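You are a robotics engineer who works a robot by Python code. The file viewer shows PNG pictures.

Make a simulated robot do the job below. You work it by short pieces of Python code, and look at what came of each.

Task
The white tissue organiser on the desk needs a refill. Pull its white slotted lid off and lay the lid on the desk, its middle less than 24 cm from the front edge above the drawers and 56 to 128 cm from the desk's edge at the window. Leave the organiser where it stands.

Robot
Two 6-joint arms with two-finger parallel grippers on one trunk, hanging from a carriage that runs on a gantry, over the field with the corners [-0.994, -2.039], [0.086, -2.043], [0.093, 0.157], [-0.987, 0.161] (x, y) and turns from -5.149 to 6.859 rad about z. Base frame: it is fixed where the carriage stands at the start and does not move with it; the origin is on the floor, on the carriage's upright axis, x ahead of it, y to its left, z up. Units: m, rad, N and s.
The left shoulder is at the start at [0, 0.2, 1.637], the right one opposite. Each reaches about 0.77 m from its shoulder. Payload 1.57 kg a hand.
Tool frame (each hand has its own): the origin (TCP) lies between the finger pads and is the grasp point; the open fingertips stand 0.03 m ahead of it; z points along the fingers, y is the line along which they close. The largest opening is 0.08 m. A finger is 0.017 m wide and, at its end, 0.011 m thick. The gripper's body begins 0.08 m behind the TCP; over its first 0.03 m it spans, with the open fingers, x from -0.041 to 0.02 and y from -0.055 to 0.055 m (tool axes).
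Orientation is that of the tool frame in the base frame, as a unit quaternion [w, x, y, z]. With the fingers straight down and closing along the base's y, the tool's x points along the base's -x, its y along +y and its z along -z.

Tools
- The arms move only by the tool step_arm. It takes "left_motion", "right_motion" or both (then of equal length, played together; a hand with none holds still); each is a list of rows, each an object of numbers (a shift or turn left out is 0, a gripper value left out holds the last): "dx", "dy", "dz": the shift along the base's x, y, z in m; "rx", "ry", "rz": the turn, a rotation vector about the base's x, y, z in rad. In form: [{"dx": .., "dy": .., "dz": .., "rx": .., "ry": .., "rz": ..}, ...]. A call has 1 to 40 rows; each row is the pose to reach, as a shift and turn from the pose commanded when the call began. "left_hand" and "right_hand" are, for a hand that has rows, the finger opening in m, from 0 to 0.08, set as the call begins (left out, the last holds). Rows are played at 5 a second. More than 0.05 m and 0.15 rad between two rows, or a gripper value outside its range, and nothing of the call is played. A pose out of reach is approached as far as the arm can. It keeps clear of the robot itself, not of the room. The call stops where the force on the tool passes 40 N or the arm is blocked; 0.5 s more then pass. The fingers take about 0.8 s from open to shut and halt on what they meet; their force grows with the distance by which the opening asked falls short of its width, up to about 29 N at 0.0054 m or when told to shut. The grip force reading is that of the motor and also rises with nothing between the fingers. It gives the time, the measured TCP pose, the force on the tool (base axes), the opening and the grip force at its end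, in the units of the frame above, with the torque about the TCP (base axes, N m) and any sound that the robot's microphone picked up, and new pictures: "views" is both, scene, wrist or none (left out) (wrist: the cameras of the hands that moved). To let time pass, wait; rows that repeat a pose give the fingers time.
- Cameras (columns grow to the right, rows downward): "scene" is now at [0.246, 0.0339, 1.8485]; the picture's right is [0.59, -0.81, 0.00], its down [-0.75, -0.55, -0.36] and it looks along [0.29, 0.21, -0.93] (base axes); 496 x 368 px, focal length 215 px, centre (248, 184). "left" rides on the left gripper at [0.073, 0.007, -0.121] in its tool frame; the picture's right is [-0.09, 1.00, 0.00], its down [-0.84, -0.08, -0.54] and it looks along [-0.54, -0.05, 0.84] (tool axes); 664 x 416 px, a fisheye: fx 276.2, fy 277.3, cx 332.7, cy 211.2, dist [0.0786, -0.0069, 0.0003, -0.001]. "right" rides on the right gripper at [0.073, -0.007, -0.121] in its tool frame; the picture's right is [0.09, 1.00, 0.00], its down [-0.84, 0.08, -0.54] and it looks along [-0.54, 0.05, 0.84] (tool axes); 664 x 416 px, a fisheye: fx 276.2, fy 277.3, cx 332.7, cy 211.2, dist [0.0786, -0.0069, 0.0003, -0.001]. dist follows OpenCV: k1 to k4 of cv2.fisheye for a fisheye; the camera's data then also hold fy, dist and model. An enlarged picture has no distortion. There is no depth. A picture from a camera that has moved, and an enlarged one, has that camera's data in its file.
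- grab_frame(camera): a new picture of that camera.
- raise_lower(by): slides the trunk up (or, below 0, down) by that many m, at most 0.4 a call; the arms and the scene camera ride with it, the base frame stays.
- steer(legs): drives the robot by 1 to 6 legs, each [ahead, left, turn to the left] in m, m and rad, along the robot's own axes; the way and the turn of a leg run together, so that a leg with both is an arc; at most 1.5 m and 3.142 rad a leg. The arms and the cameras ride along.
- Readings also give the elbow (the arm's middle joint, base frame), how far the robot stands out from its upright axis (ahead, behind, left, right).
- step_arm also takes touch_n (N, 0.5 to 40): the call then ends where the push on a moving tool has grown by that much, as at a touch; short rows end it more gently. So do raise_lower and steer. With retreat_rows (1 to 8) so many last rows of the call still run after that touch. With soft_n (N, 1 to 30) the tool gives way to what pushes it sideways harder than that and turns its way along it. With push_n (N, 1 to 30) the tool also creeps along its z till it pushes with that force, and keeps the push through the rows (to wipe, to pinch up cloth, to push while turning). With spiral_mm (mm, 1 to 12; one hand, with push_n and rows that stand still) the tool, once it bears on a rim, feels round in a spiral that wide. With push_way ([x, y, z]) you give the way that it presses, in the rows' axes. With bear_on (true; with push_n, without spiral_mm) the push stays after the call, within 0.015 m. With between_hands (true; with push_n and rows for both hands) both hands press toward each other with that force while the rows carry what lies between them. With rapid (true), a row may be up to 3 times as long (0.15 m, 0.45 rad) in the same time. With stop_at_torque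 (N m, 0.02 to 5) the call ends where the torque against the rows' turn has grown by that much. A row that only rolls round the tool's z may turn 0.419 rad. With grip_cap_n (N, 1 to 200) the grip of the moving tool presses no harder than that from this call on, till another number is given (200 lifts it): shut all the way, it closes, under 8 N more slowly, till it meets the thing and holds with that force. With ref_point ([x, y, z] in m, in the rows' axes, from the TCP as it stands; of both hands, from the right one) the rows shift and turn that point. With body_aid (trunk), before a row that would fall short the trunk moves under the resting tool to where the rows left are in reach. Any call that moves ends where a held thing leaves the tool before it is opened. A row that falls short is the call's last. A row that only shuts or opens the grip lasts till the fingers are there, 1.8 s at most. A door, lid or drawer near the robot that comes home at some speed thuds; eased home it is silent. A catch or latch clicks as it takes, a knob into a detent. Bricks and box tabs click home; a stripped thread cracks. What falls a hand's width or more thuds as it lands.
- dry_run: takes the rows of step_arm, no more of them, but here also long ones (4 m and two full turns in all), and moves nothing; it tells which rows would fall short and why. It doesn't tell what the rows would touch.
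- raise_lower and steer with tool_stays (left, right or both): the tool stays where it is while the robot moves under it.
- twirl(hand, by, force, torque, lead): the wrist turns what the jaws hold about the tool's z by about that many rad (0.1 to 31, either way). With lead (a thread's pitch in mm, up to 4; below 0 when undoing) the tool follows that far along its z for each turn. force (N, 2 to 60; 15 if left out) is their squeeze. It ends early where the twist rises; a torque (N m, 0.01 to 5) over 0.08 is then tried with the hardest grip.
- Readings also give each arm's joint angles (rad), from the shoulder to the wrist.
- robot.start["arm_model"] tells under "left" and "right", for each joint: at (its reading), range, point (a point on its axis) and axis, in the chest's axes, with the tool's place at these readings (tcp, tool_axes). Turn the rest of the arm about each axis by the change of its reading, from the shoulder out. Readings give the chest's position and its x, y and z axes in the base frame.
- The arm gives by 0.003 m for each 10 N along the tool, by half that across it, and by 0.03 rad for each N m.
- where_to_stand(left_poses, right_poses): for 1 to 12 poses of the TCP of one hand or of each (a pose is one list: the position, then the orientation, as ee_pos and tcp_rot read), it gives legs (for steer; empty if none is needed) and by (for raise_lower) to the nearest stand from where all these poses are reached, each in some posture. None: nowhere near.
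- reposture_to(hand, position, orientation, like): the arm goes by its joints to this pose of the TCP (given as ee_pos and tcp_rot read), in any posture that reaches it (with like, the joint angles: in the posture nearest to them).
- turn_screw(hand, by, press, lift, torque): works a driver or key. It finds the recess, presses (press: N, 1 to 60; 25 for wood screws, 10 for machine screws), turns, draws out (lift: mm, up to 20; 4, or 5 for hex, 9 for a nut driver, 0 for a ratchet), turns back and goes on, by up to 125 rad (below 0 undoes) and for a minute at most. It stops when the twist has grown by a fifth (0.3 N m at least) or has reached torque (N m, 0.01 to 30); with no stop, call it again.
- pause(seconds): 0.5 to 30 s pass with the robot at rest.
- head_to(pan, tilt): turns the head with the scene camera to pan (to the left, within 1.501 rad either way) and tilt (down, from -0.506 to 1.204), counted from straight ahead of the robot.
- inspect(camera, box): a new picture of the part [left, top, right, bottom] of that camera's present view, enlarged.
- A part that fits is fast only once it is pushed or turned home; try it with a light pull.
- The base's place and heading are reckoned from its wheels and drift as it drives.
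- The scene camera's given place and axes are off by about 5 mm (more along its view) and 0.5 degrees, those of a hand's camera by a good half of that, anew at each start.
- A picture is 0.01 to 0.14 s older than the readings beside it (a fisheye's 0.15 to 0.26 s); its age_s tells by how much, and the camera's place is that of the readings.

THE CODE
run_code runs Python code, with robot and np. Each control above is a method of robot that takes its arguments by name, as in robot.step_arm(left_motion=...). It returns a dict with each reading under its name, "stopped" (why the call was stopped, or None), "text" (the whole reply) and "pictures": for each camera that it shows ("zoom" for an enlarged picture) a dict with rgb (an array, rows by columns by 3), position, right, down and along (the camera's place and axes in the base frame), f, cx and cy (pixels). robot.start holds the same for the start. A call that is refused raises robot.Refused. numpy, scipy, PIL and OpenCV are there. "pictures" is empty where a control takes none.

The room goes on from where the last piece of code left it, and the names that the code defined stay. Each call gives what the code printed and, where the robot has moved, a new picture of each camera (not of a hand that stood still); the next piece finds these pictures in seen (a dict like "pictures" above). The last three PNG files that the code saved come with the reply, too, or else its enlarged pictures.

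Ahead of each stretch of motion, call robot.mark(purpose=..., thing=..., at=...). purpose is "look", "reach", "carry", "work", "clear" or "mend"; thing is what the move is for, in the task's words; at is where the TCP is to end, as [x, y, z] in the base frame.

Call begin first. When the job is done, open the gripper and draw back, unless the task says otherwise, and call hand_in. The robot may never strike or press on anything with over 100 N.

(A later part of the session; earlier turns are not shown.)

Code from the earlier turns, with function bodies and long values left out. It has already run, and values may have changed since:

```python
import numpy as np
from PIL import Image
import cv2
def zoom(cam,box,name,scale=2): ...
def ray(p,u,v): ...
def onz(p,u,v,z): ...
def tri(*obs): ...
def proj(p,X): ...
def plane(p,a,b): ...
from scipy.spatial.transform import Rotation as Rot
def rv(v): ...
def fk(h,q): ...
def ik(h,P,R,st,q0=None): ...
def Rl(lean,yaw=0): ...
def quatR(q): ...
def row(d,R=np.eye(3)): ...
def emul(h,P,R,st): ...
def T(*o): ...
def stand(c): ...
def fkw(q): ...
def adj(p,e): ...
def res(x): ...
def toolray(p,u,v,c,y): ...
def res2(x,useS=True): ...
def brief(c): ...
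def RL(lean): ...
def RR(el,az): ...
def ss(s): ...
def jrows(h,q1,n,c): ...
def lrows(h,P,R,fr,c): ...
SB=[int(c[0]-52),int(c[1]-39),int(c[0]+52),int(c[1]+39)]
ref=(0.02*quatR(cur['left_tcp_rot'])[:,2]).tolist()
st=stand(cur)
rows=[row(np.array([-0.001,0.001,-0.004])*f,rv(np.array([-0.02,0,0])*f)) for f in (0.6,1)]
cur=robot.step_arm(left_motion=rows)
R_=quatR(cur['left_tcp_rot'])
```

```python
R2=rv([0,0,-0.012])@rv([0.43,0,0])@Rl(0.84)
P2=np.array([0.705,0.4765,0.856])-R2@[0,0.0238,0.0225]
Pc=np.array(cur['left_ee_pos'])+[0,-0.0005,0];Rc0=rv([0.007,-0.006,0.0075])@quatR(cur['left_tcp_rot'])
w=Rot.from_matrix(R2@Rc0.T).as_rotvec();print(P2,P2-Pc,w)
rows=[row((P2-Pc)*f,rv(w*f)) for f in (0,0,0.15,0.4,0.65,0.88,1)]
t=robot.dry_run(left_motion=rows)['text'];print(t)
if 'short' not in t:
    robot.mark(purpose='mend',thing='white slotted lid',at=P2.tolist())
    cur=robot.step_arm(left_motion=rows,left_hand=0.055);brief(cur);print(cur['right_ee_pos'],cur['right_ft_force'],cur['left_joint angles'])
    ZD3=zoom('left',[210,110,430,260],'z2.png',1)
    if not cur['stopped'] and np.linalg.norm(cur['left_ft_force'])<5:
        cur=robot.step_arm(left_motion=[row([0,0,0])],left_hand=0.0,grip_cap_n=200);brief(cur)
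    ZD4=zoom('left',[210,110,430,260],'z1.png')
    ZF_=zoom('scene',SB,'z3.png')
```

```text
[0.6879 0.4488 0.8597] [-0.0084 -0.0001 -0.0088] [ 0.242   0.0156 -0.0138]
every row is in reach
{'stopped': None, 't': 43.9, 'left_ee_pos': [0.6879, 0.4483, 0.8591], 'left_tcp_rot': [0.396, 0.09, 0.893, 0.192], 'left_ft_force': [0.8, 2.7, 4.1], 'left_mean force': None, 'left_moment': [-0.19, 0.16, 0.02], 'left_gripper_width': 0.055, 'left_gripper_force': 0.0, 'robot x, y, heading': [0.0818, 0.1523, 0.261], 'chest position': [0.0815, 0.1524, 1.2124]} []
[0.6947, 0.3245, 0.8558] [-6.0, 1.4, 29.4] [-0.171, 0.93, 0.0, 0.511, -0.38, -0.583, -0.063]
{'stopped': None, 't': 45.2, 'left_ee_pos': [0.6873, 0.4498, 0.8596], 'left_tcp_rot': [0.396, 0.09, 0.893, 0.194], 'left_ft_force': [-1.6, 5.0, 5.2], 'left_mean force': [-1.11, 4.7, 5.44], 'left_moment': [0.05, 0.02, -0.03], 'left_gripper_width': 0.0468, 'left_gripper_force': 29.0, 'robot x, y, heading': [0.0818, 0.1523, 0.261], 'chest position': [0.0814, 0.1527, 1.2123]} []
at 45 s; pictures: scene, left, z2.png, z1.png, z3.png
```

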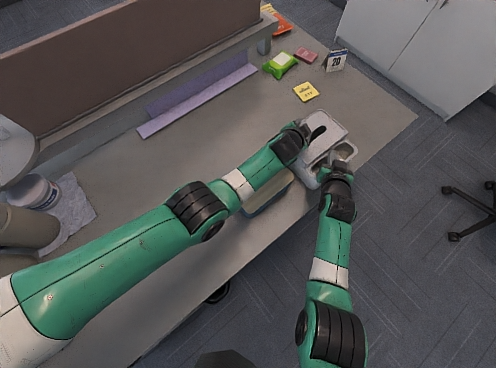

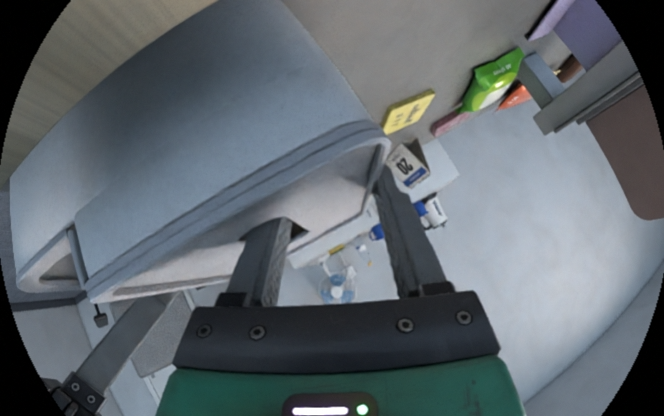

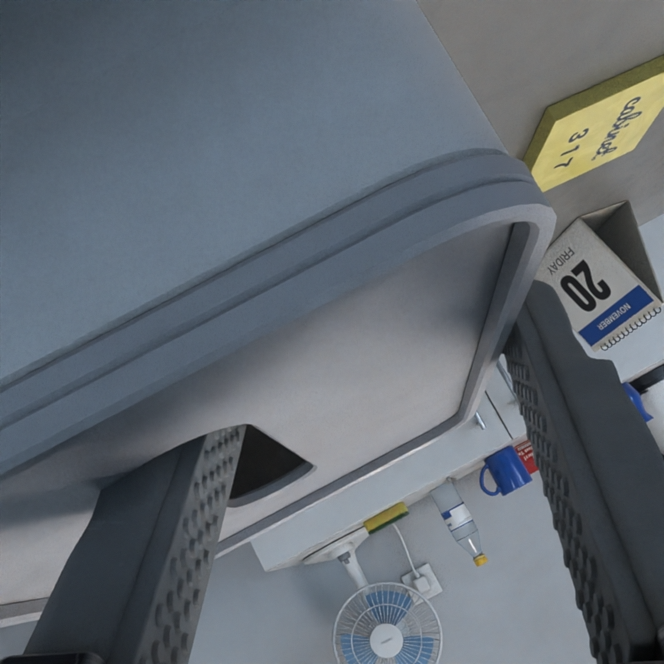

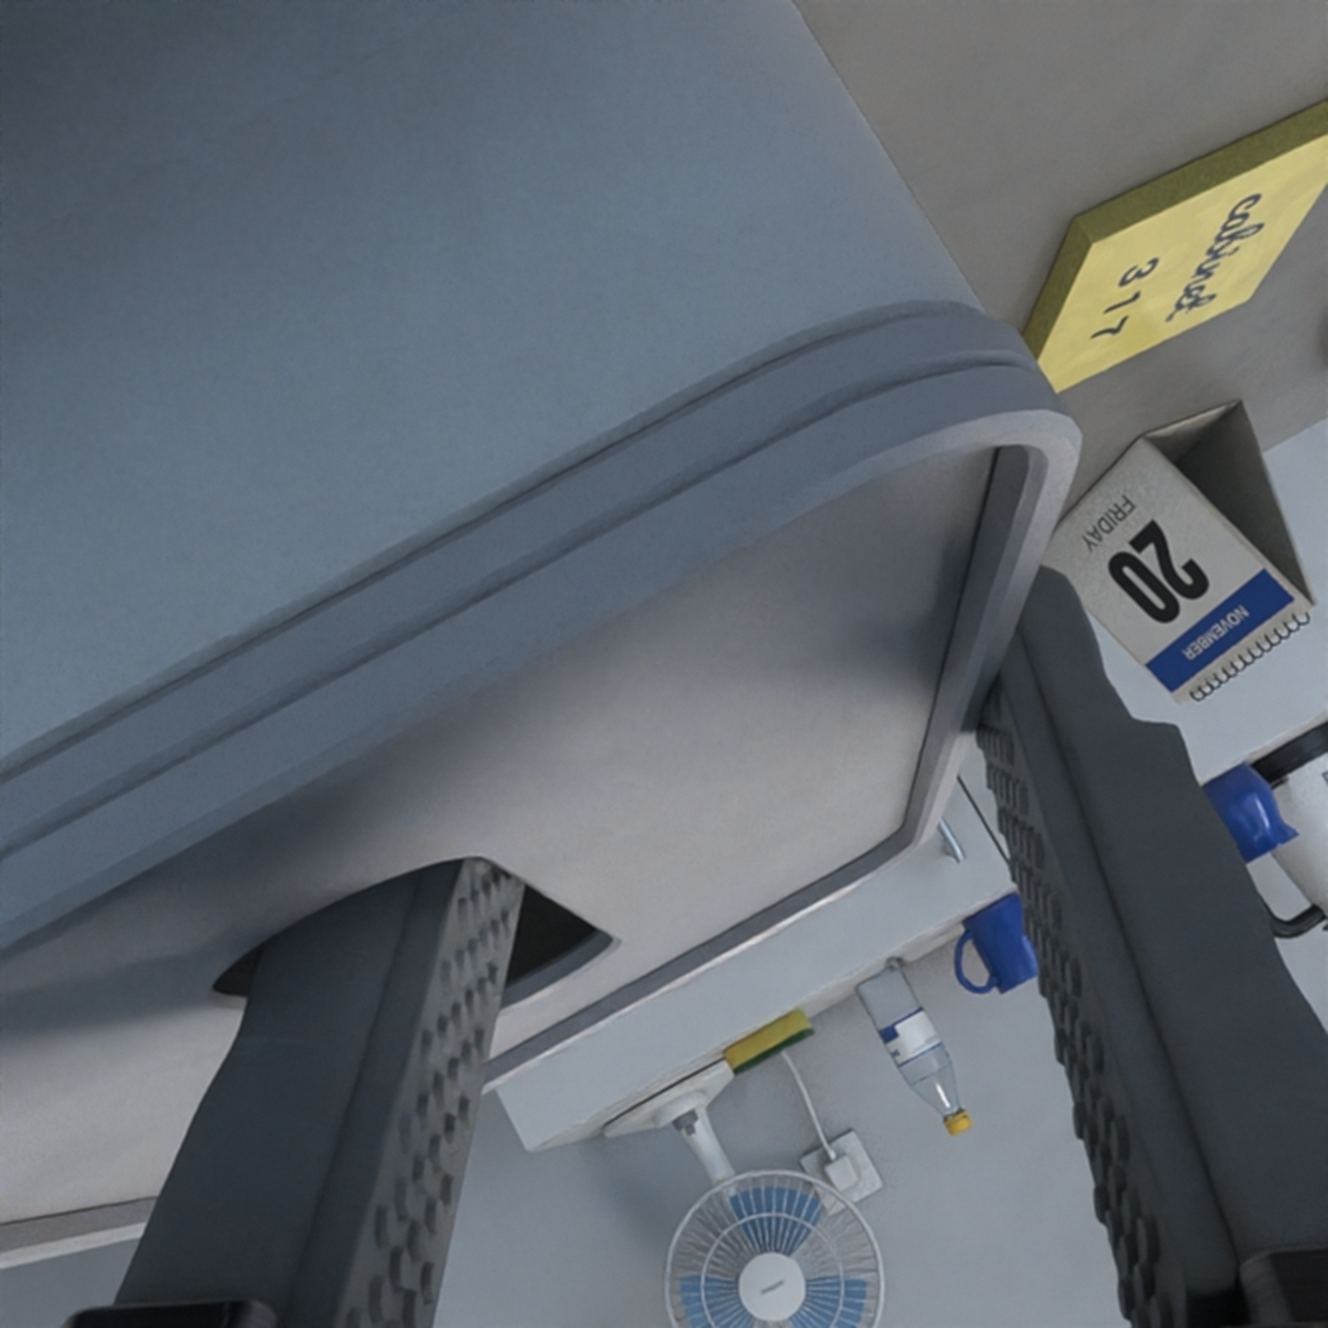

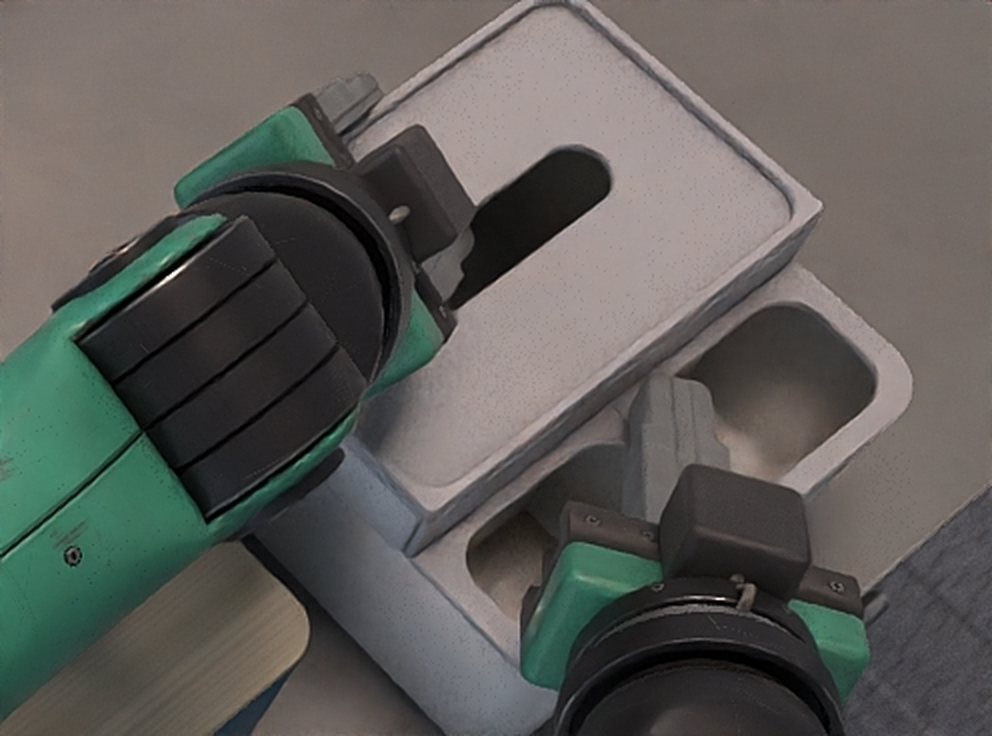

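```python
G2=cur
robot.mark(purpose='work',thing='white slotted lid',at=[0.688,0.452,0.875])
ref=(0.012*quatR(cur['left_tcp_rot'])[:,2]).tolist()
rows=[row(np.array([0,0.003*g,0.017*f]),rv(np.array([-0.025,0,0])*g)) for f,g in ((0.2,0.3),(0.4,0.6),(0.6,0.85),(0.8,1),(1,1))]
cur=robot.step_arm(left_motion=rows,ref_point=ref);print(cur['text'])
ZD5=zoom('left',[210,110,430,260],'z1.png')
ZE=zoom('right',[220,60,560,290],'z2.png')
ZF_=zoom('scene',SB,'z3.png')
```

```text
t: 46.9
left_ee_pos: [0.6822, 0.447, 0.8644]
left_tcp_rot: [0.394, 0.085, 0.894, 0.194]
left_ft_force: [5.7, -6.1, -18.7]
left_moment: [0.95, -0.31, 0.44]
left_gripper_width: 0.0472
left_gripper_force: 28.7
left_joint angles: [-0.173, 0.892, 0.0, 0.625, -0.363, -0.66, -0.087]
left_elbow: [0.2843, 0.3662, 1.0499]
right_ee_pos: [0.6917, 0.3243, 0.8566]
right_tcp_rot: [0.485, -0.25, 0.824, 0.152]
right_ft_force: [-4.9, 3.9, 27.9]
right_still pressing with: 28
right_moment: [0.61, -0.32, 0.2]
right_gripper_width: 0.0
right_gripper_force: 22.9
right_joint angles: [-0.312, 0.824, 0.0, 0.602, 0.075, -0.361, -0.075]
right_elbow: [0.3349, 0.088, 1.0321]
left joints allow a turn about the tool's z of: [2.793, -3.142]
trunk travel left (down, up): [-0.213, 0.423]
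robot x, y, heading: [0.0818, 0.1523, 0.261]
stands out: [0.696, 0.094, 0.272, 0.28]
chest position: [0.0796, 0.1517, 1.2131]
chest axes: [[0.9672, 0.254, 0.0008], [-0.254, 0.9672, -0.0006], [-0.0009, 0.0003, 1.0]]
head pan, tilt: [0.635, 1.201]
at 47 s; pictures: scene, left, z1.png, z2.png, z3.png
```

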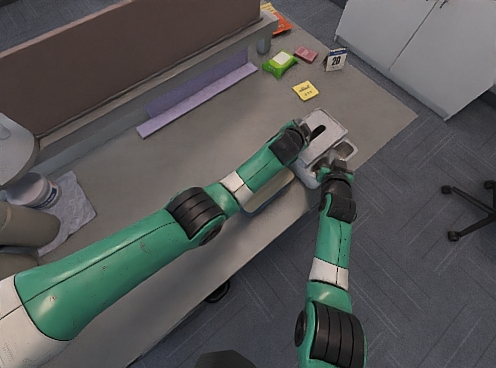

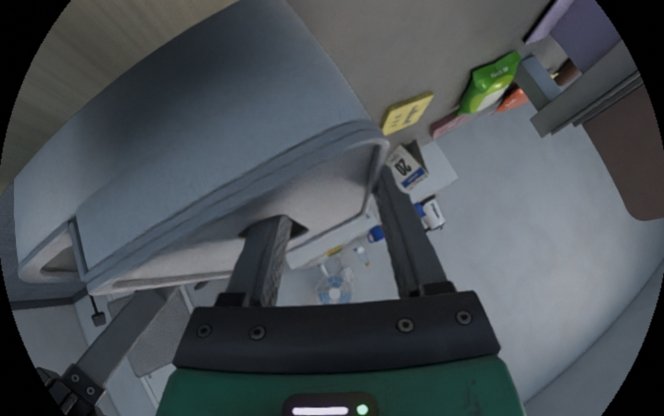

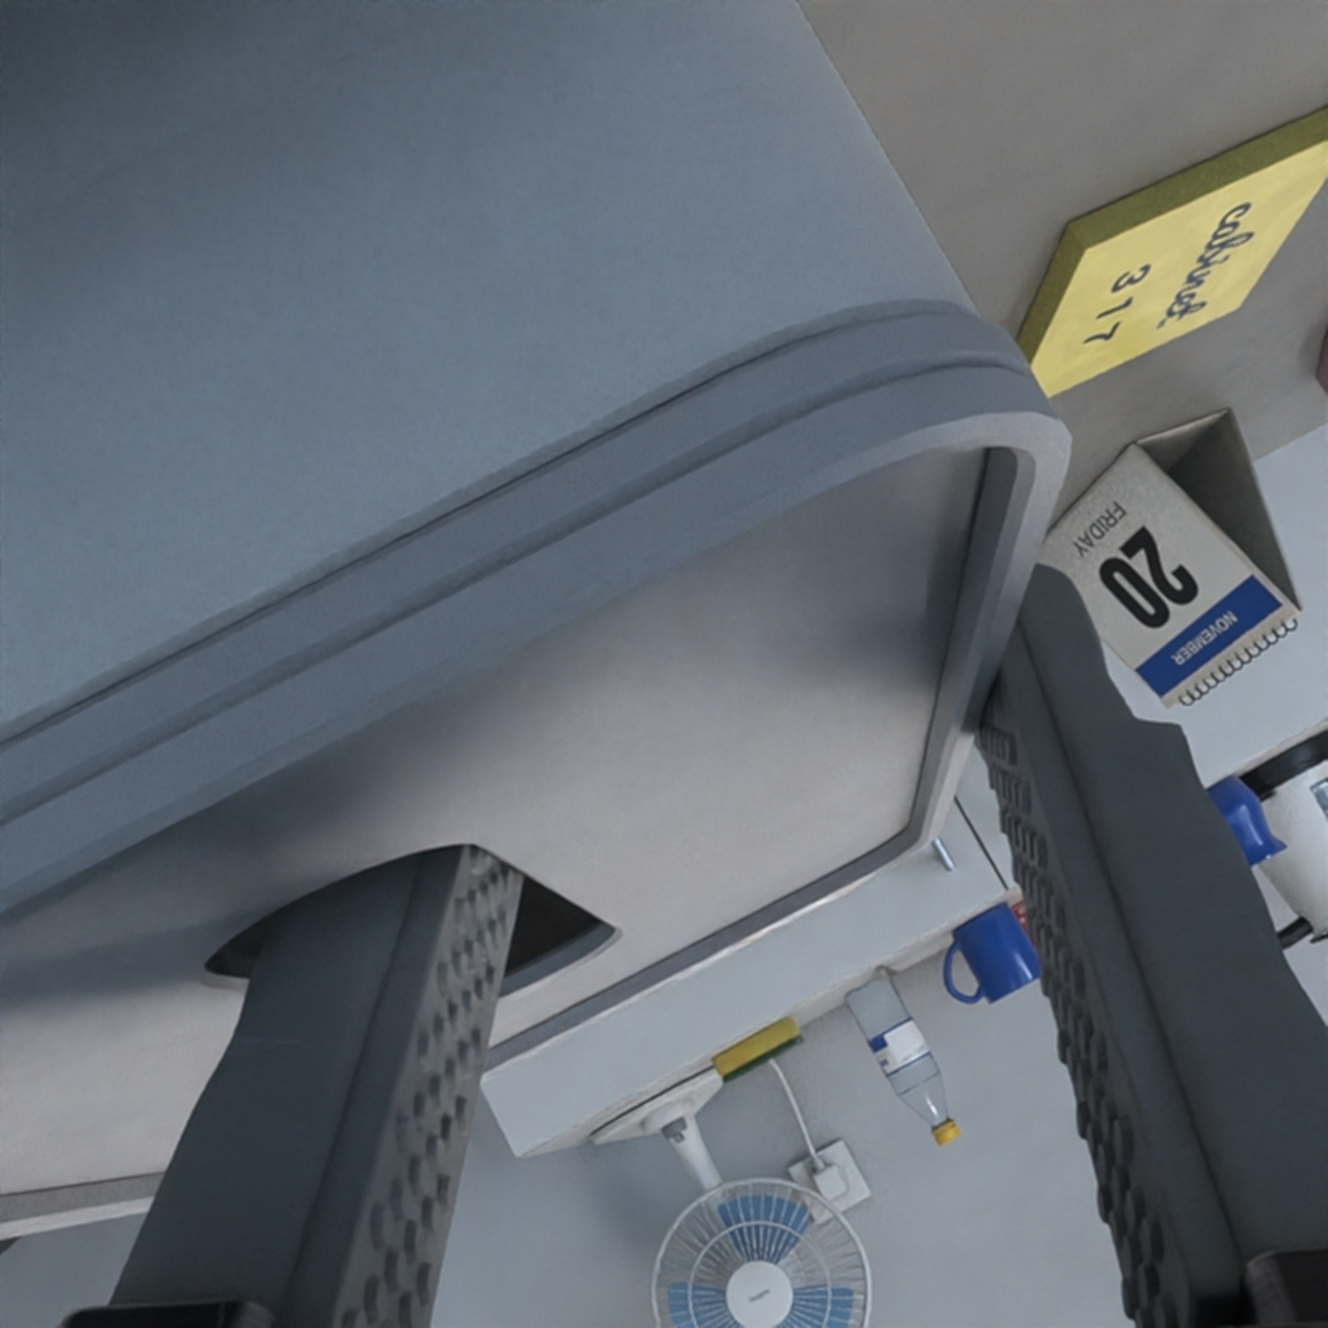

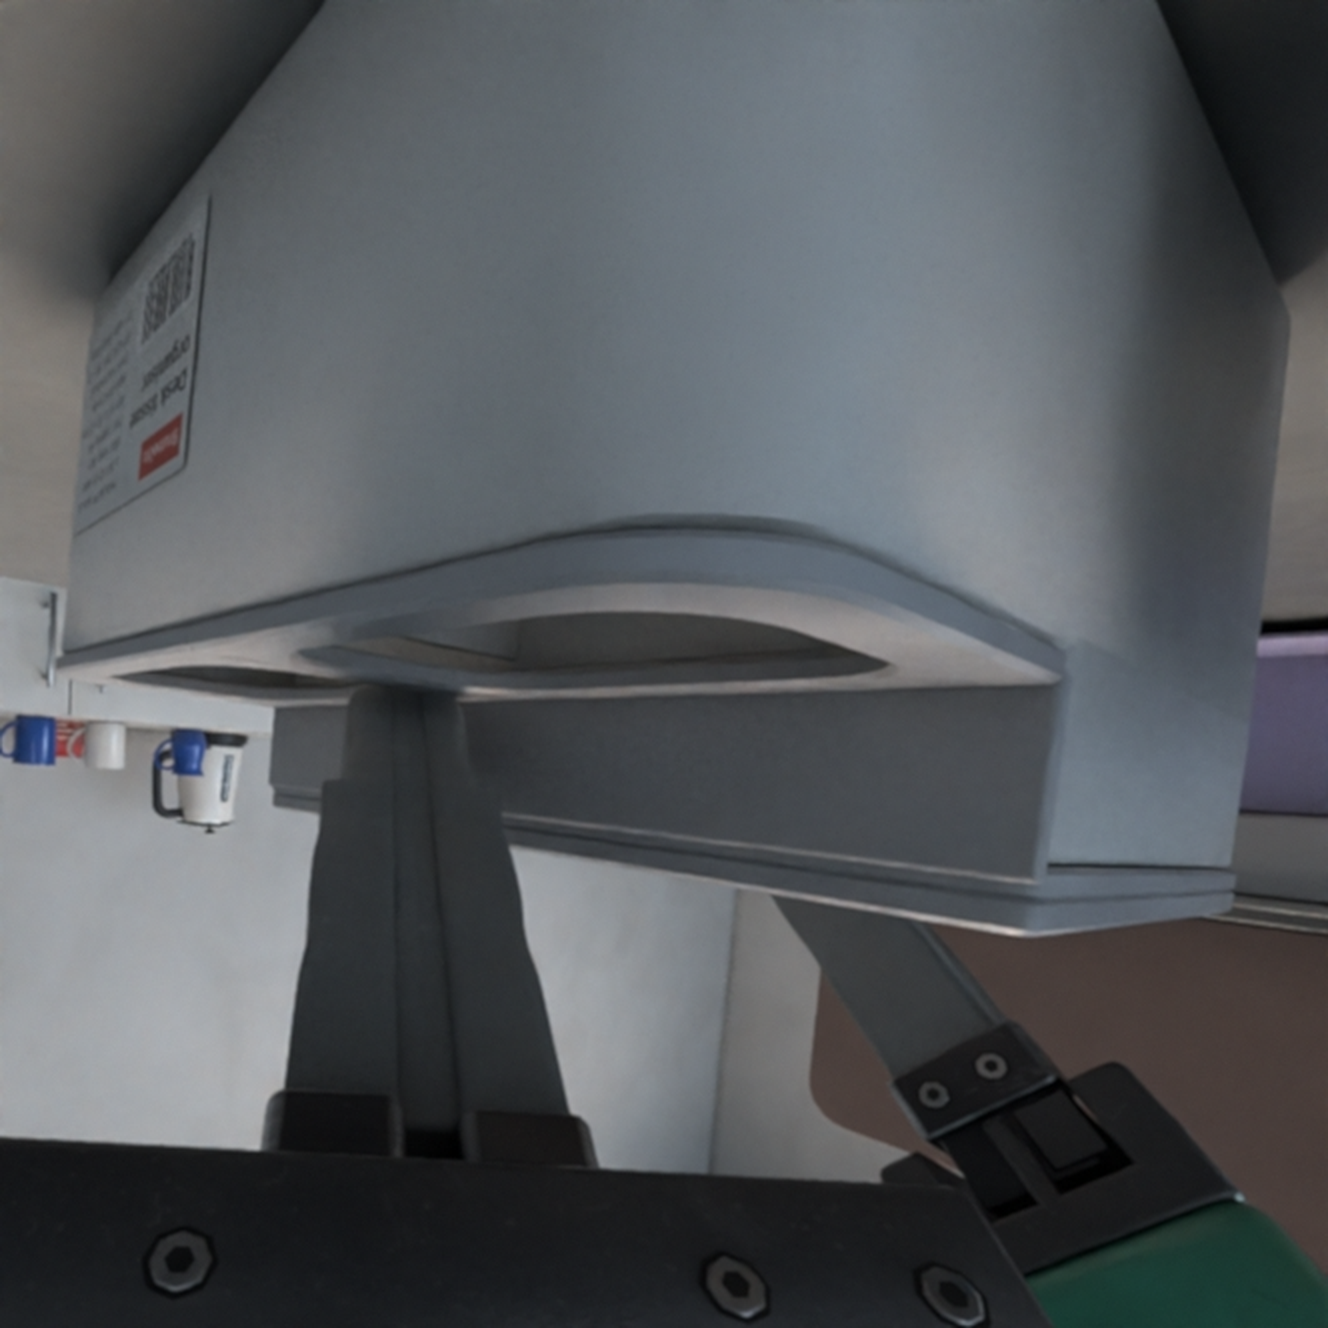

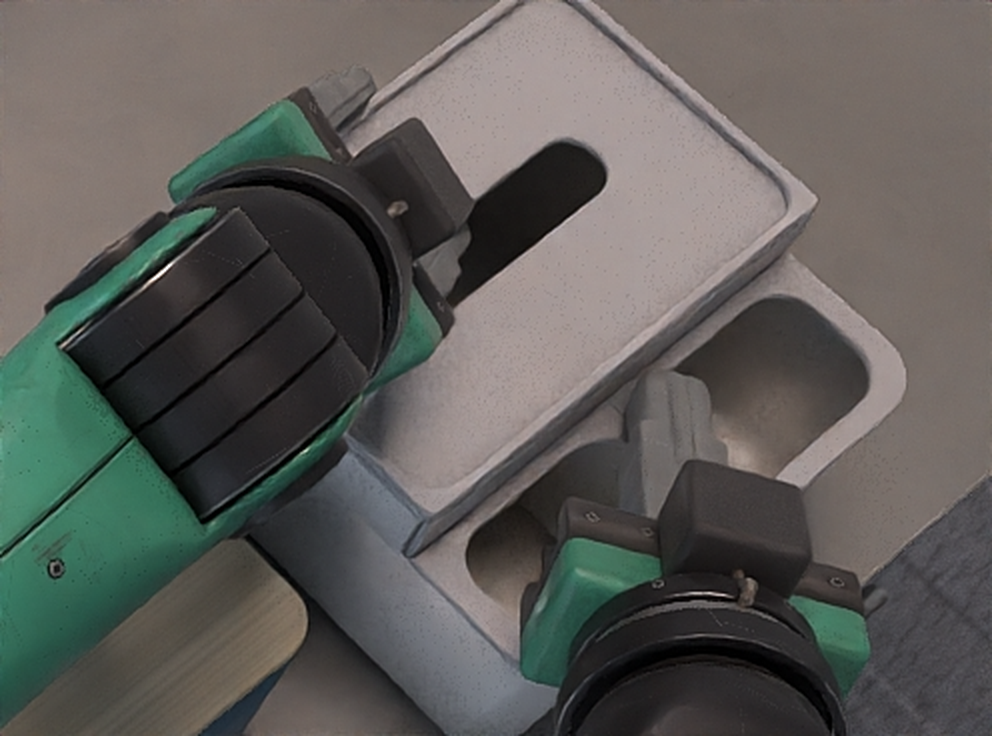

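```python
def strip(Zq,p0,p1,h=70):
    p0=np.array(p0,float)/2;p1=np.array(p1,float)/2;d=(p1-p0);L=np.linalg.norm(d);d/=L;n=np.array([-d[1],d[0]])
    u,v=np.meshgrid(np.linspace(0,L,900),np.linspace(-25,h,380))
    im=cv2.remap(Zq['rgb'],(p0[0]+u*d[0]+v*n[0]).astype('f4'),(p0[1]+u*d[1]+v*n[1]).astype('f4'),cv2.INTER_CUBIC,borderMode=cv2.BORDER_REPLICATE)
    g=im.mean(2);return np.clip((g-70)*4,0,255).astype('u1')
Image.fromarray(np.vstack([strip(ZD4,(10,772),(700,393)),strip(ZD5,(10,739),(700,381))])).save('z1.png')
Zs=zoom('right',[500,205,575,255],'z2.png')
Zt=zoom('left',[55,235,145,310],'z3.png')
```

```text
at 47 s; pictures: z1.png, z2.png, z3.png
```

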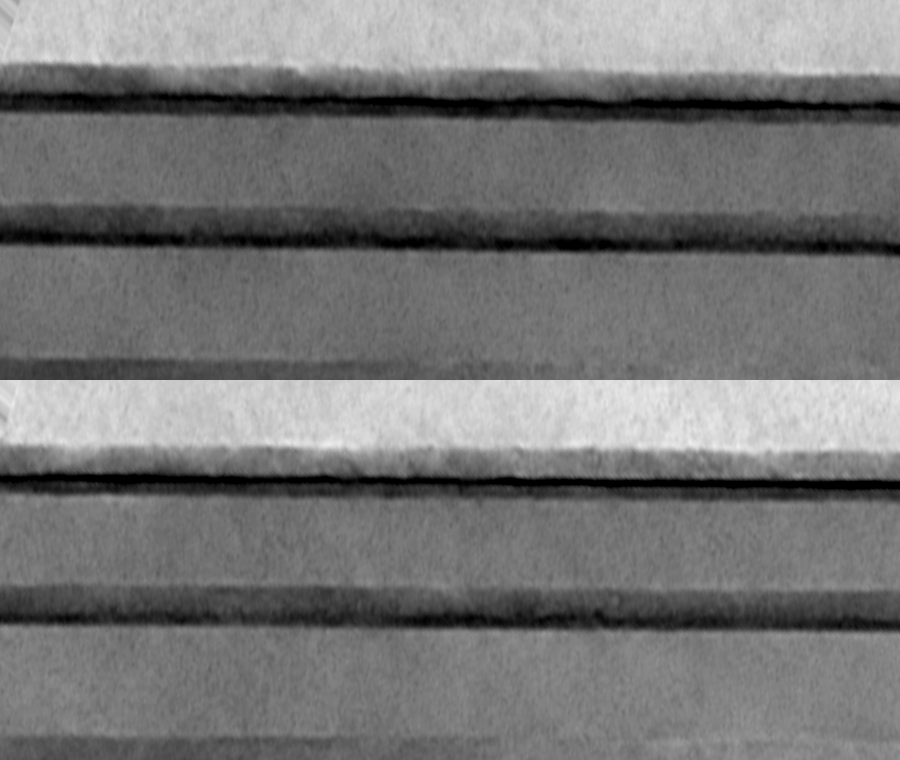

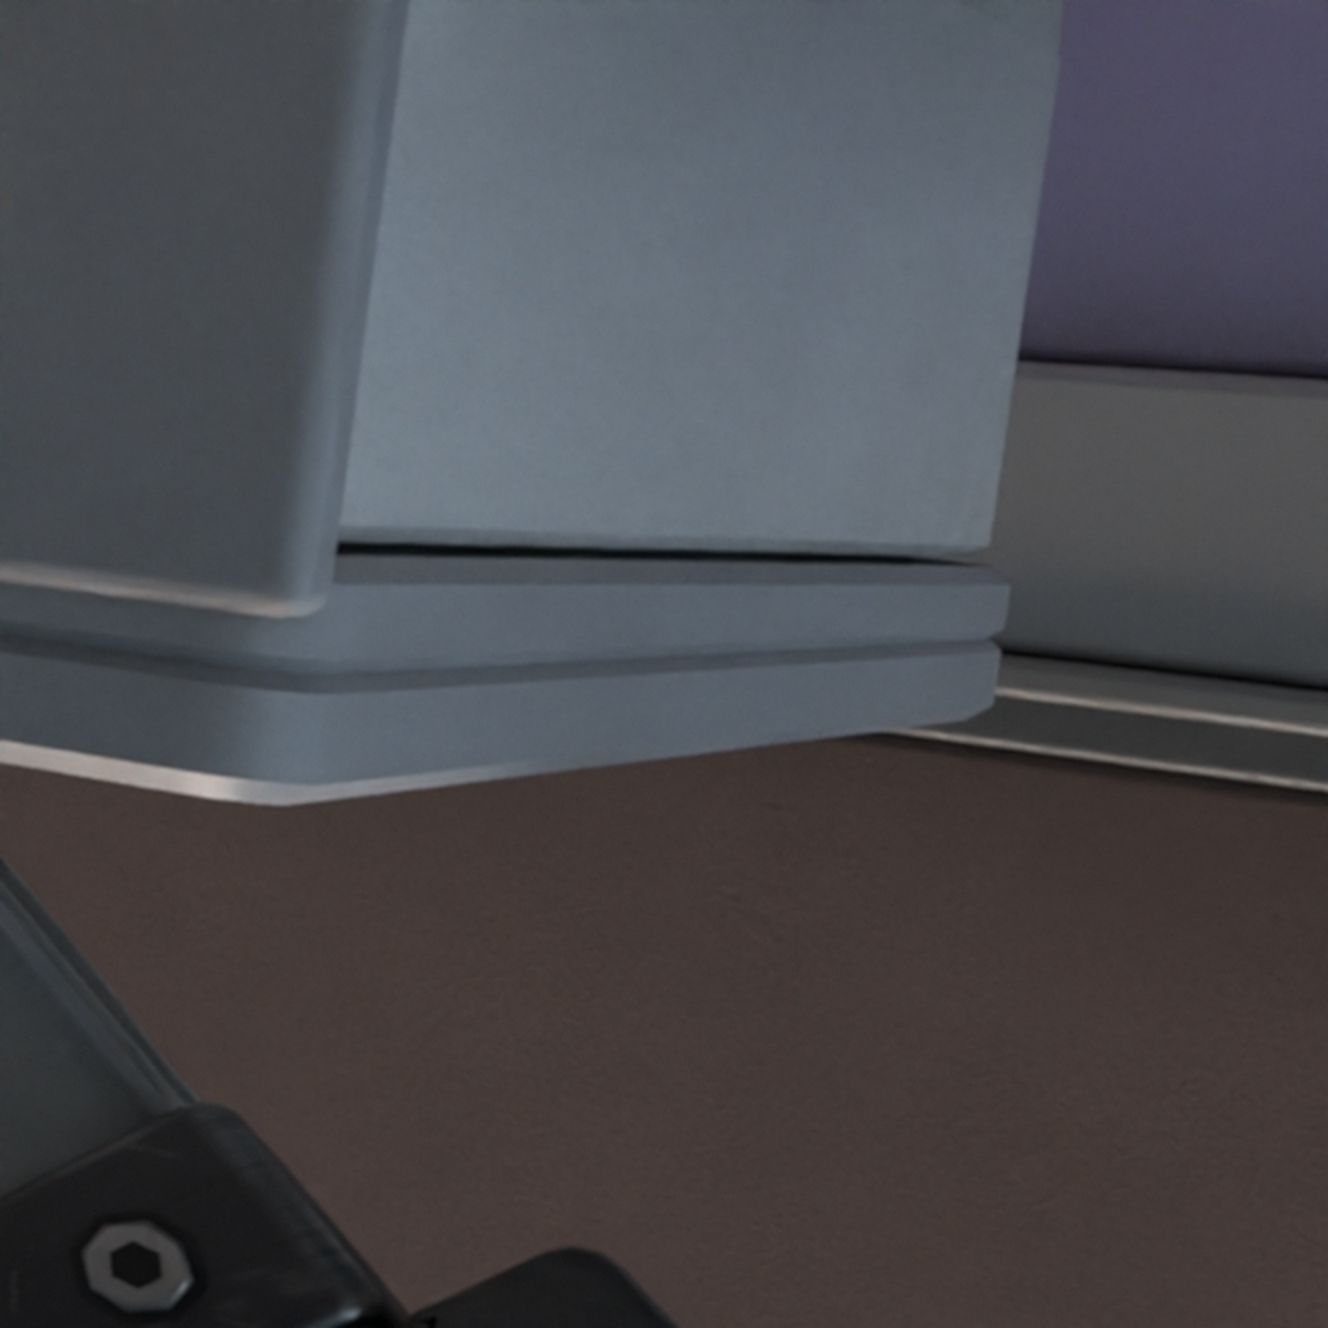

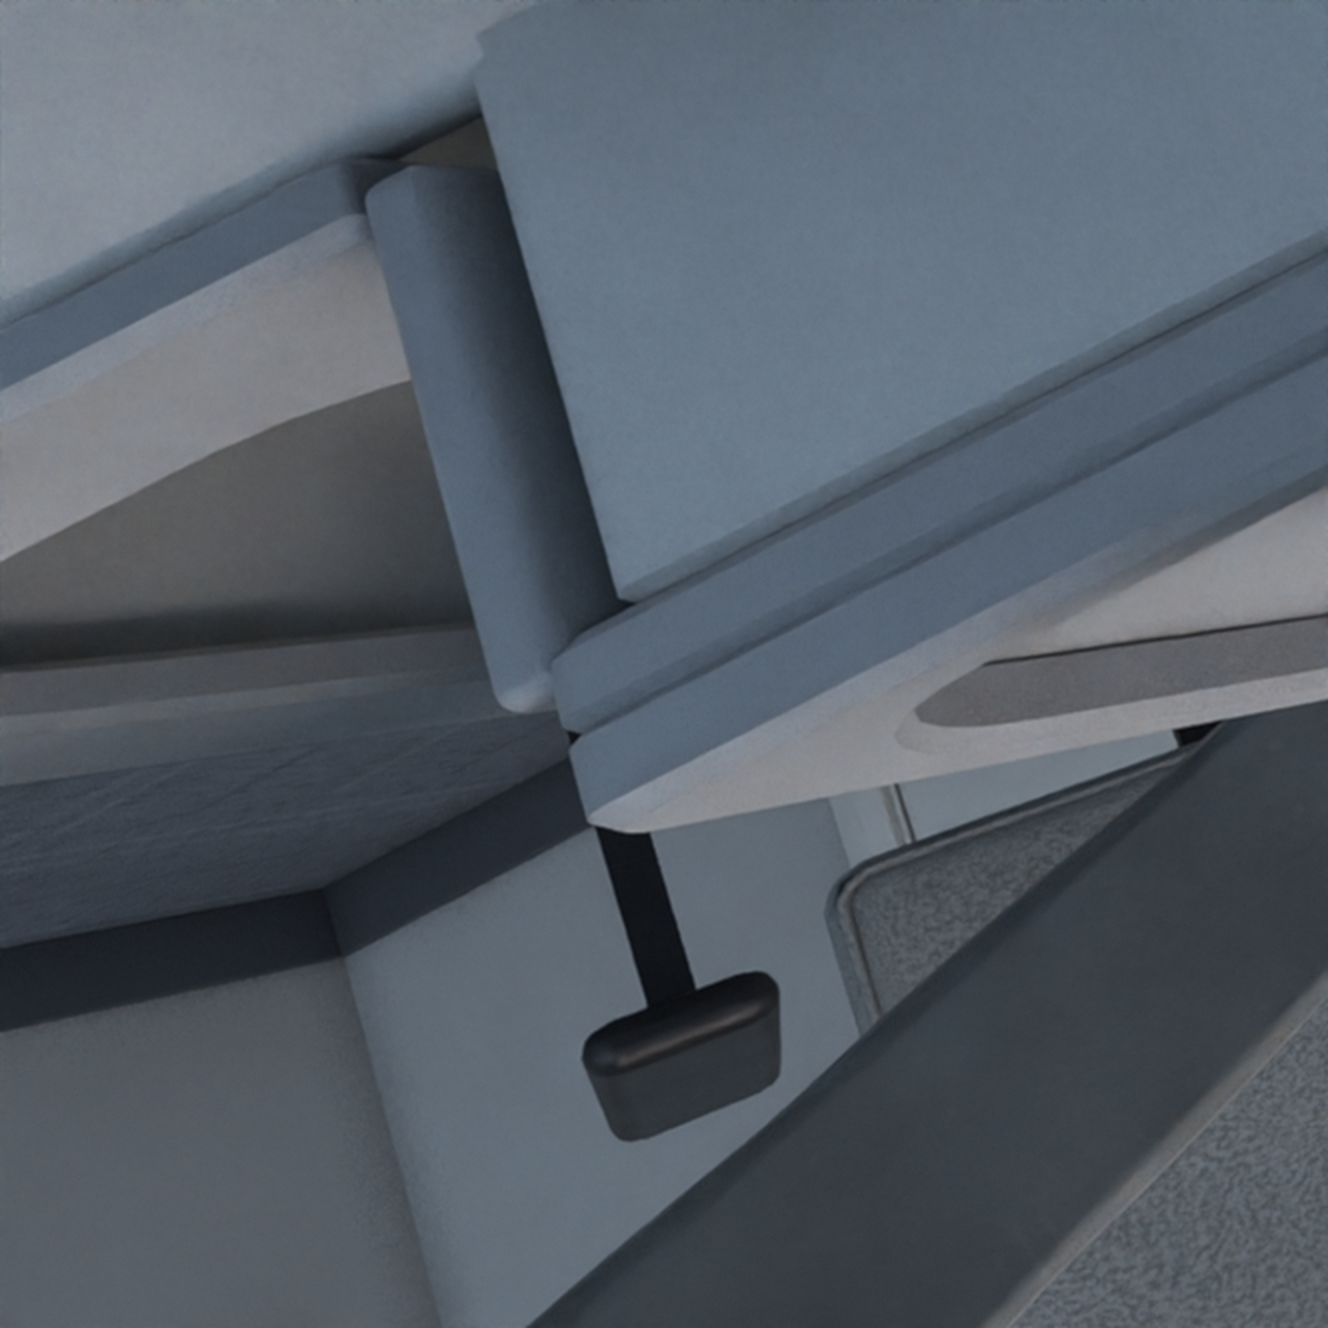

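```python
Zs=zoom('right',[220,125,300,185],'z1.png')
Zs2=zoom('right',[470,120,545,185],'z2.png')
Zt=zoom('right',[300,105,420,185],'z3.png')
```

```text
at 47 s; pictures: z1.png, z2.png, z3.png
```

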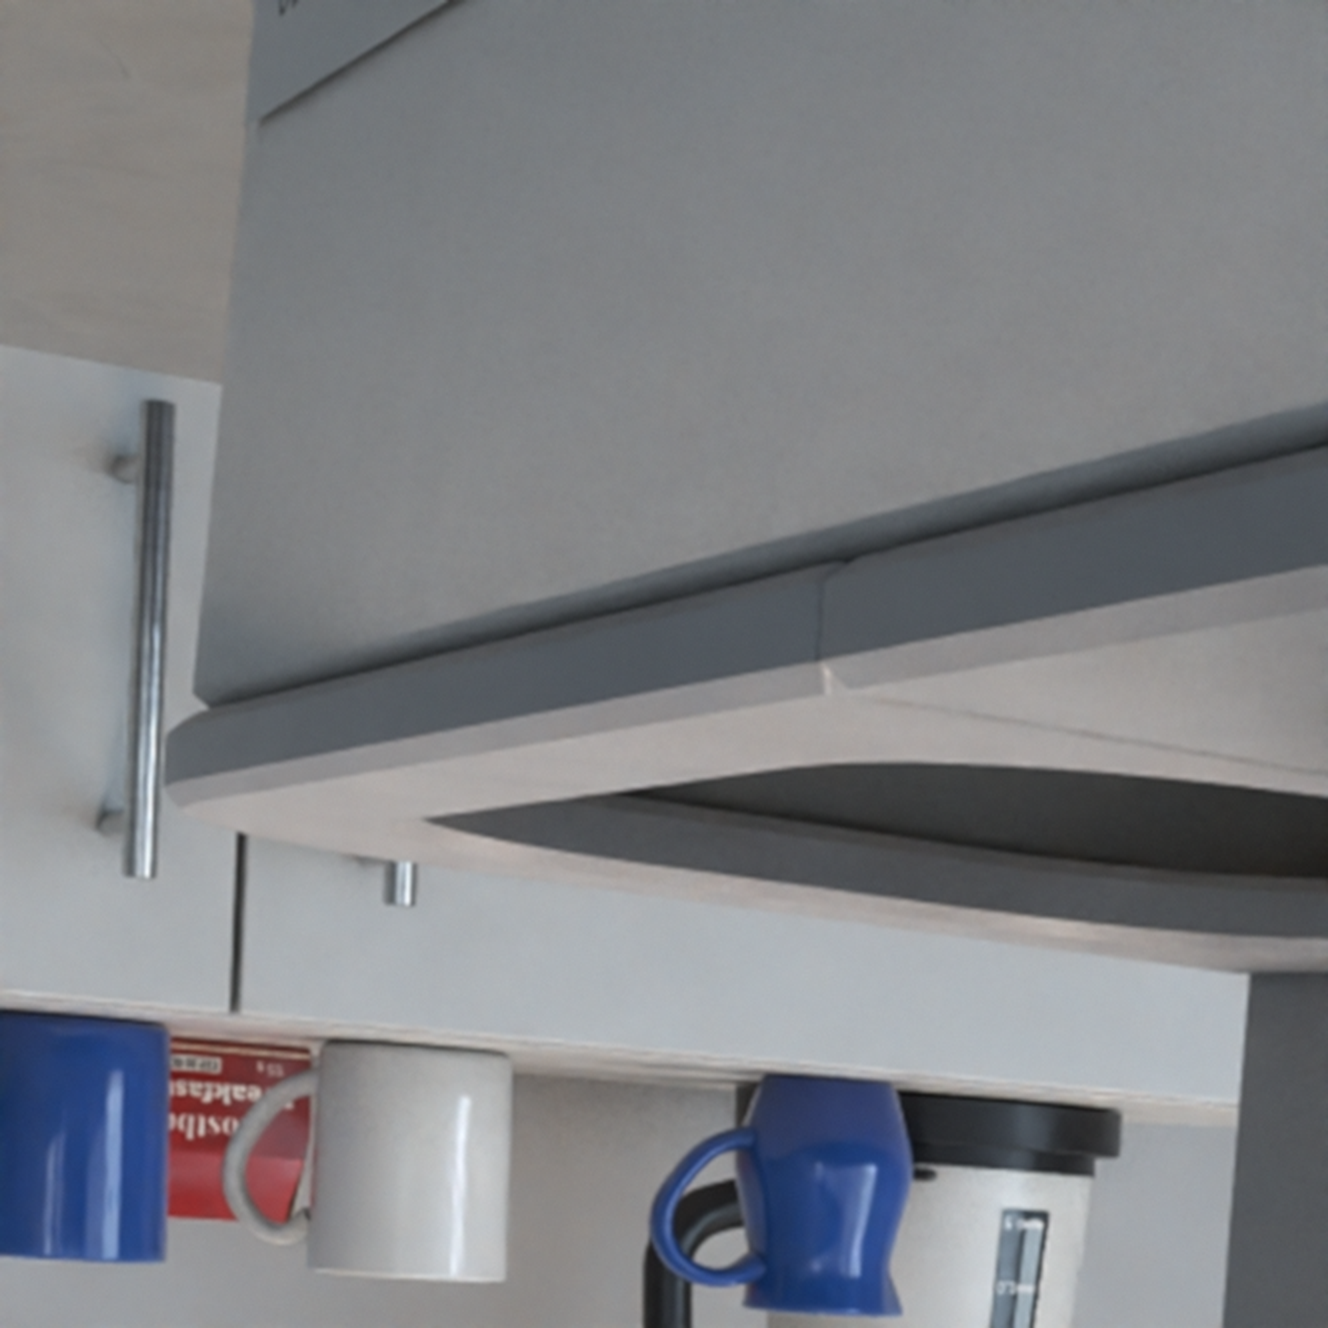

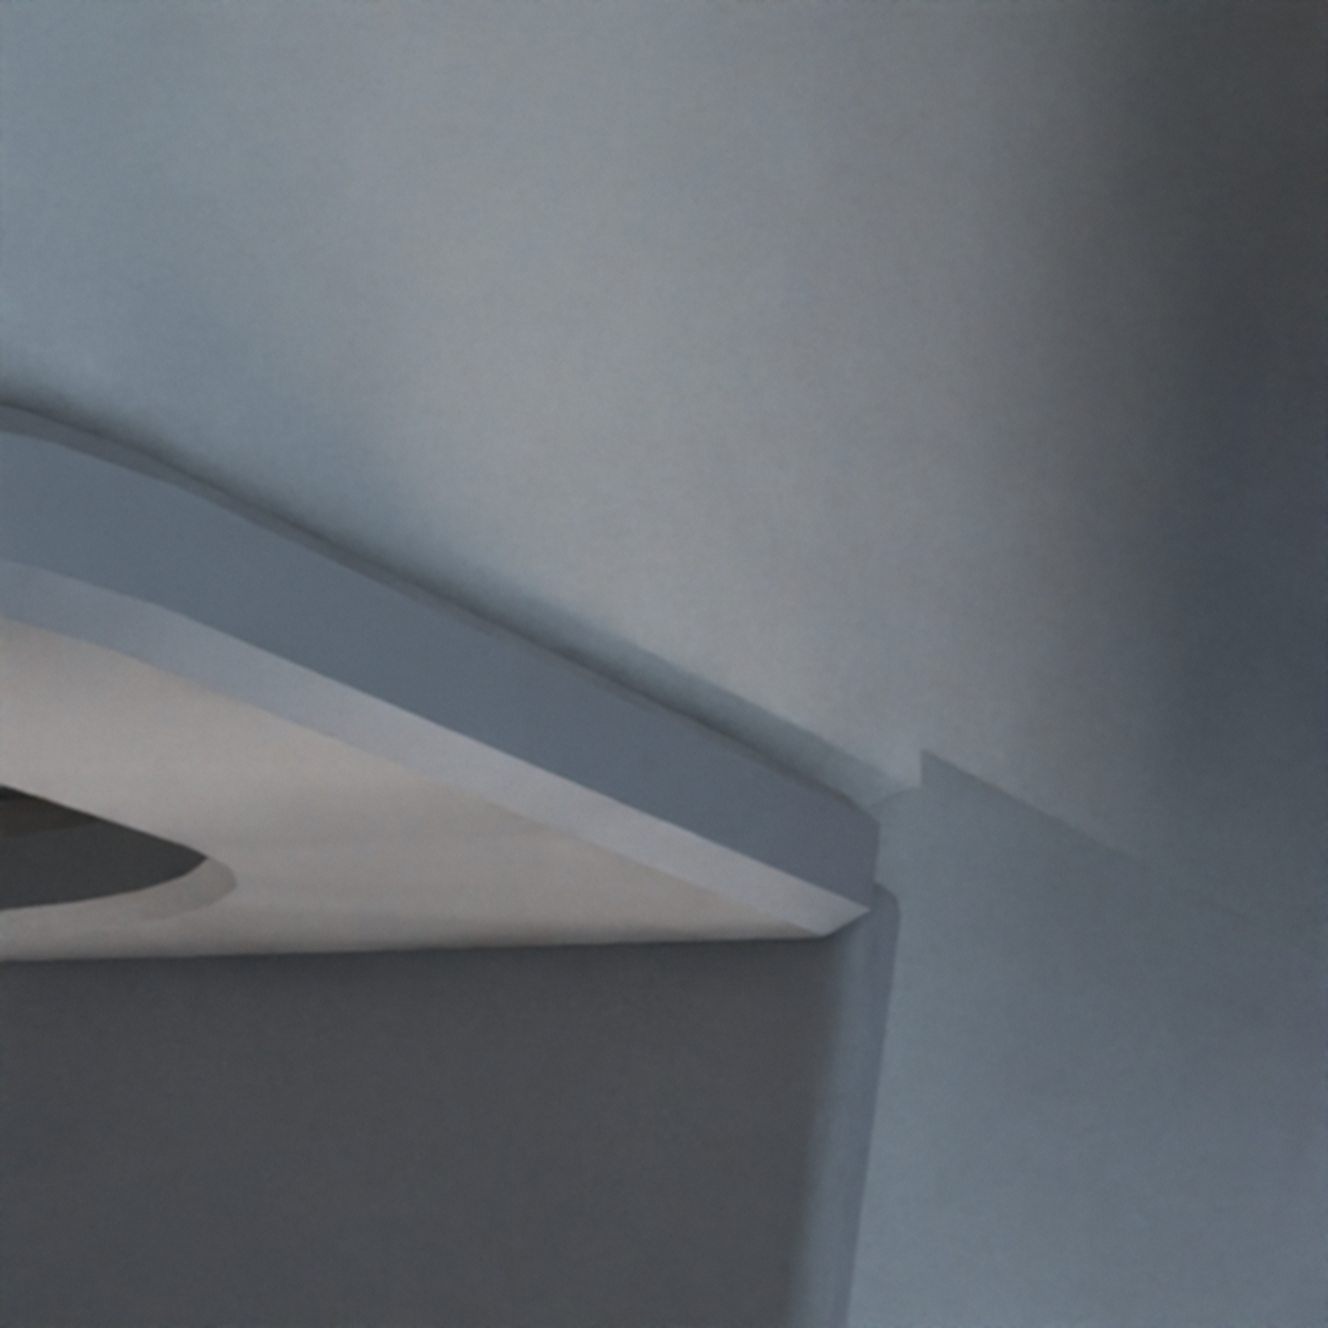

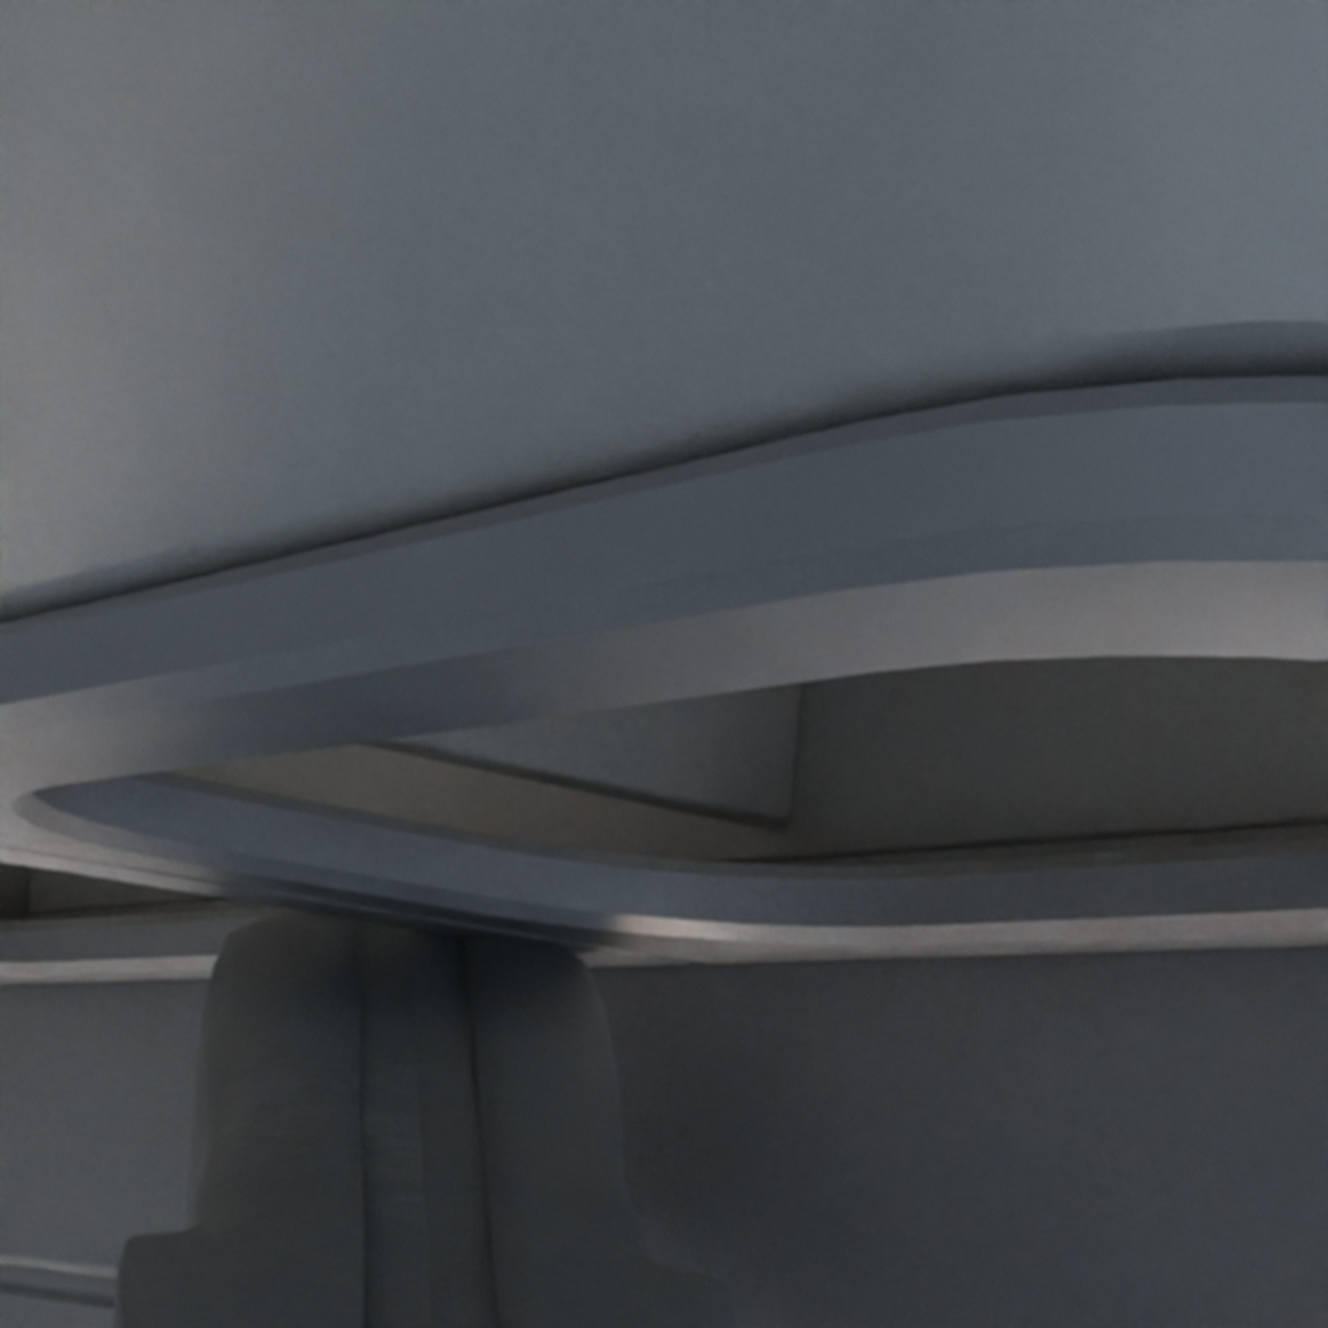

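```python
robot.mark(purpose='mend',thing='white slotted lid',at=[0.687,0.450,0.860])
ref=(0.012*quatR(cur['left_tcp_rot'])[:,2]).tolist()
rows=[row(np.array([0,-0.0015,-0.0145])*f,rv(np.array([0.008,0,0])*f)) for f in (0.35,0.7,1)]
cur=robot.step_arm(left_motion=rows,ref_point=ref);brief(cur);print(cur['right_ee_pos'],cur['right_ft_force'])
R_=quatR(cur['left_tcp_rot']);print('tool y',R_[:,1],'z',R_[:,2])
ZD5=zoom('left',[210,110,430,260],'z1.png')
ZF_=zoom('scene',SB,'z3.png')
st=stand(cur)
for lean in (0.84,0.88):
  for x in (0.675,0.68,0.685):
    R_=rv([-0.15,0,0])@Rl(lean);q,e=ik('left',[x,0.454,0.856],R_,st,cur['left_joint angles']);print(lean,x,q.round(2),round(e,4))
```

```text
{'stopped': None, 't': 47.9, 'left_ee_pos': [0.6851, 0.4498, 0.8603], 'left_tcp_rot': [0.397, 0.084, 0.896, 0.182], 'left_ft_force': [-5.3, 0.8, 3.3], 'left_mean force': None, 'left_moment': [-0.14, 0.09, 0.12], 'left_gripper_width': 0.0471, 'left_gripper_force': 29.2, 'robot x, y, heading': [0.0817, 0.1523, 0.261], 'chest position': [0.0799, 0.1523, 1.214]} []
[0.6916, 0.325, 0.8554] [-2.1, 2.1, 29.1]
tool y [0.006  0.9197 0.3926] z [ 0.7416  0.2593 -0.6188]
0.84 0.675 [ 0.01  0.97  0.    0.46  0.48 -0.68 -0.46] 0.0
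0.84 0.68 [ 0.    1.06  0.    0.25  0.56 -0.58 -0.55] 0.0013
0.84 0.685 [-0.    1.07  0.    0.25  0.55 -0.57 -0.54] 0.0056
0.88 0.675 [ 0.01  0.92  0.    0.55  0.49 -0.67 -0.46] 0.0
0.88 0.68 [ 0.    0.99  0.    0.4   0.55 -0.6  -0.52] 0.0
0.88 0.685 [ 0.    1.05  0.    0.25  0.61 -0.53 -0.6 ] 0.0029
at 48 s; pictures: scene, left, z1.png, z3.png
```

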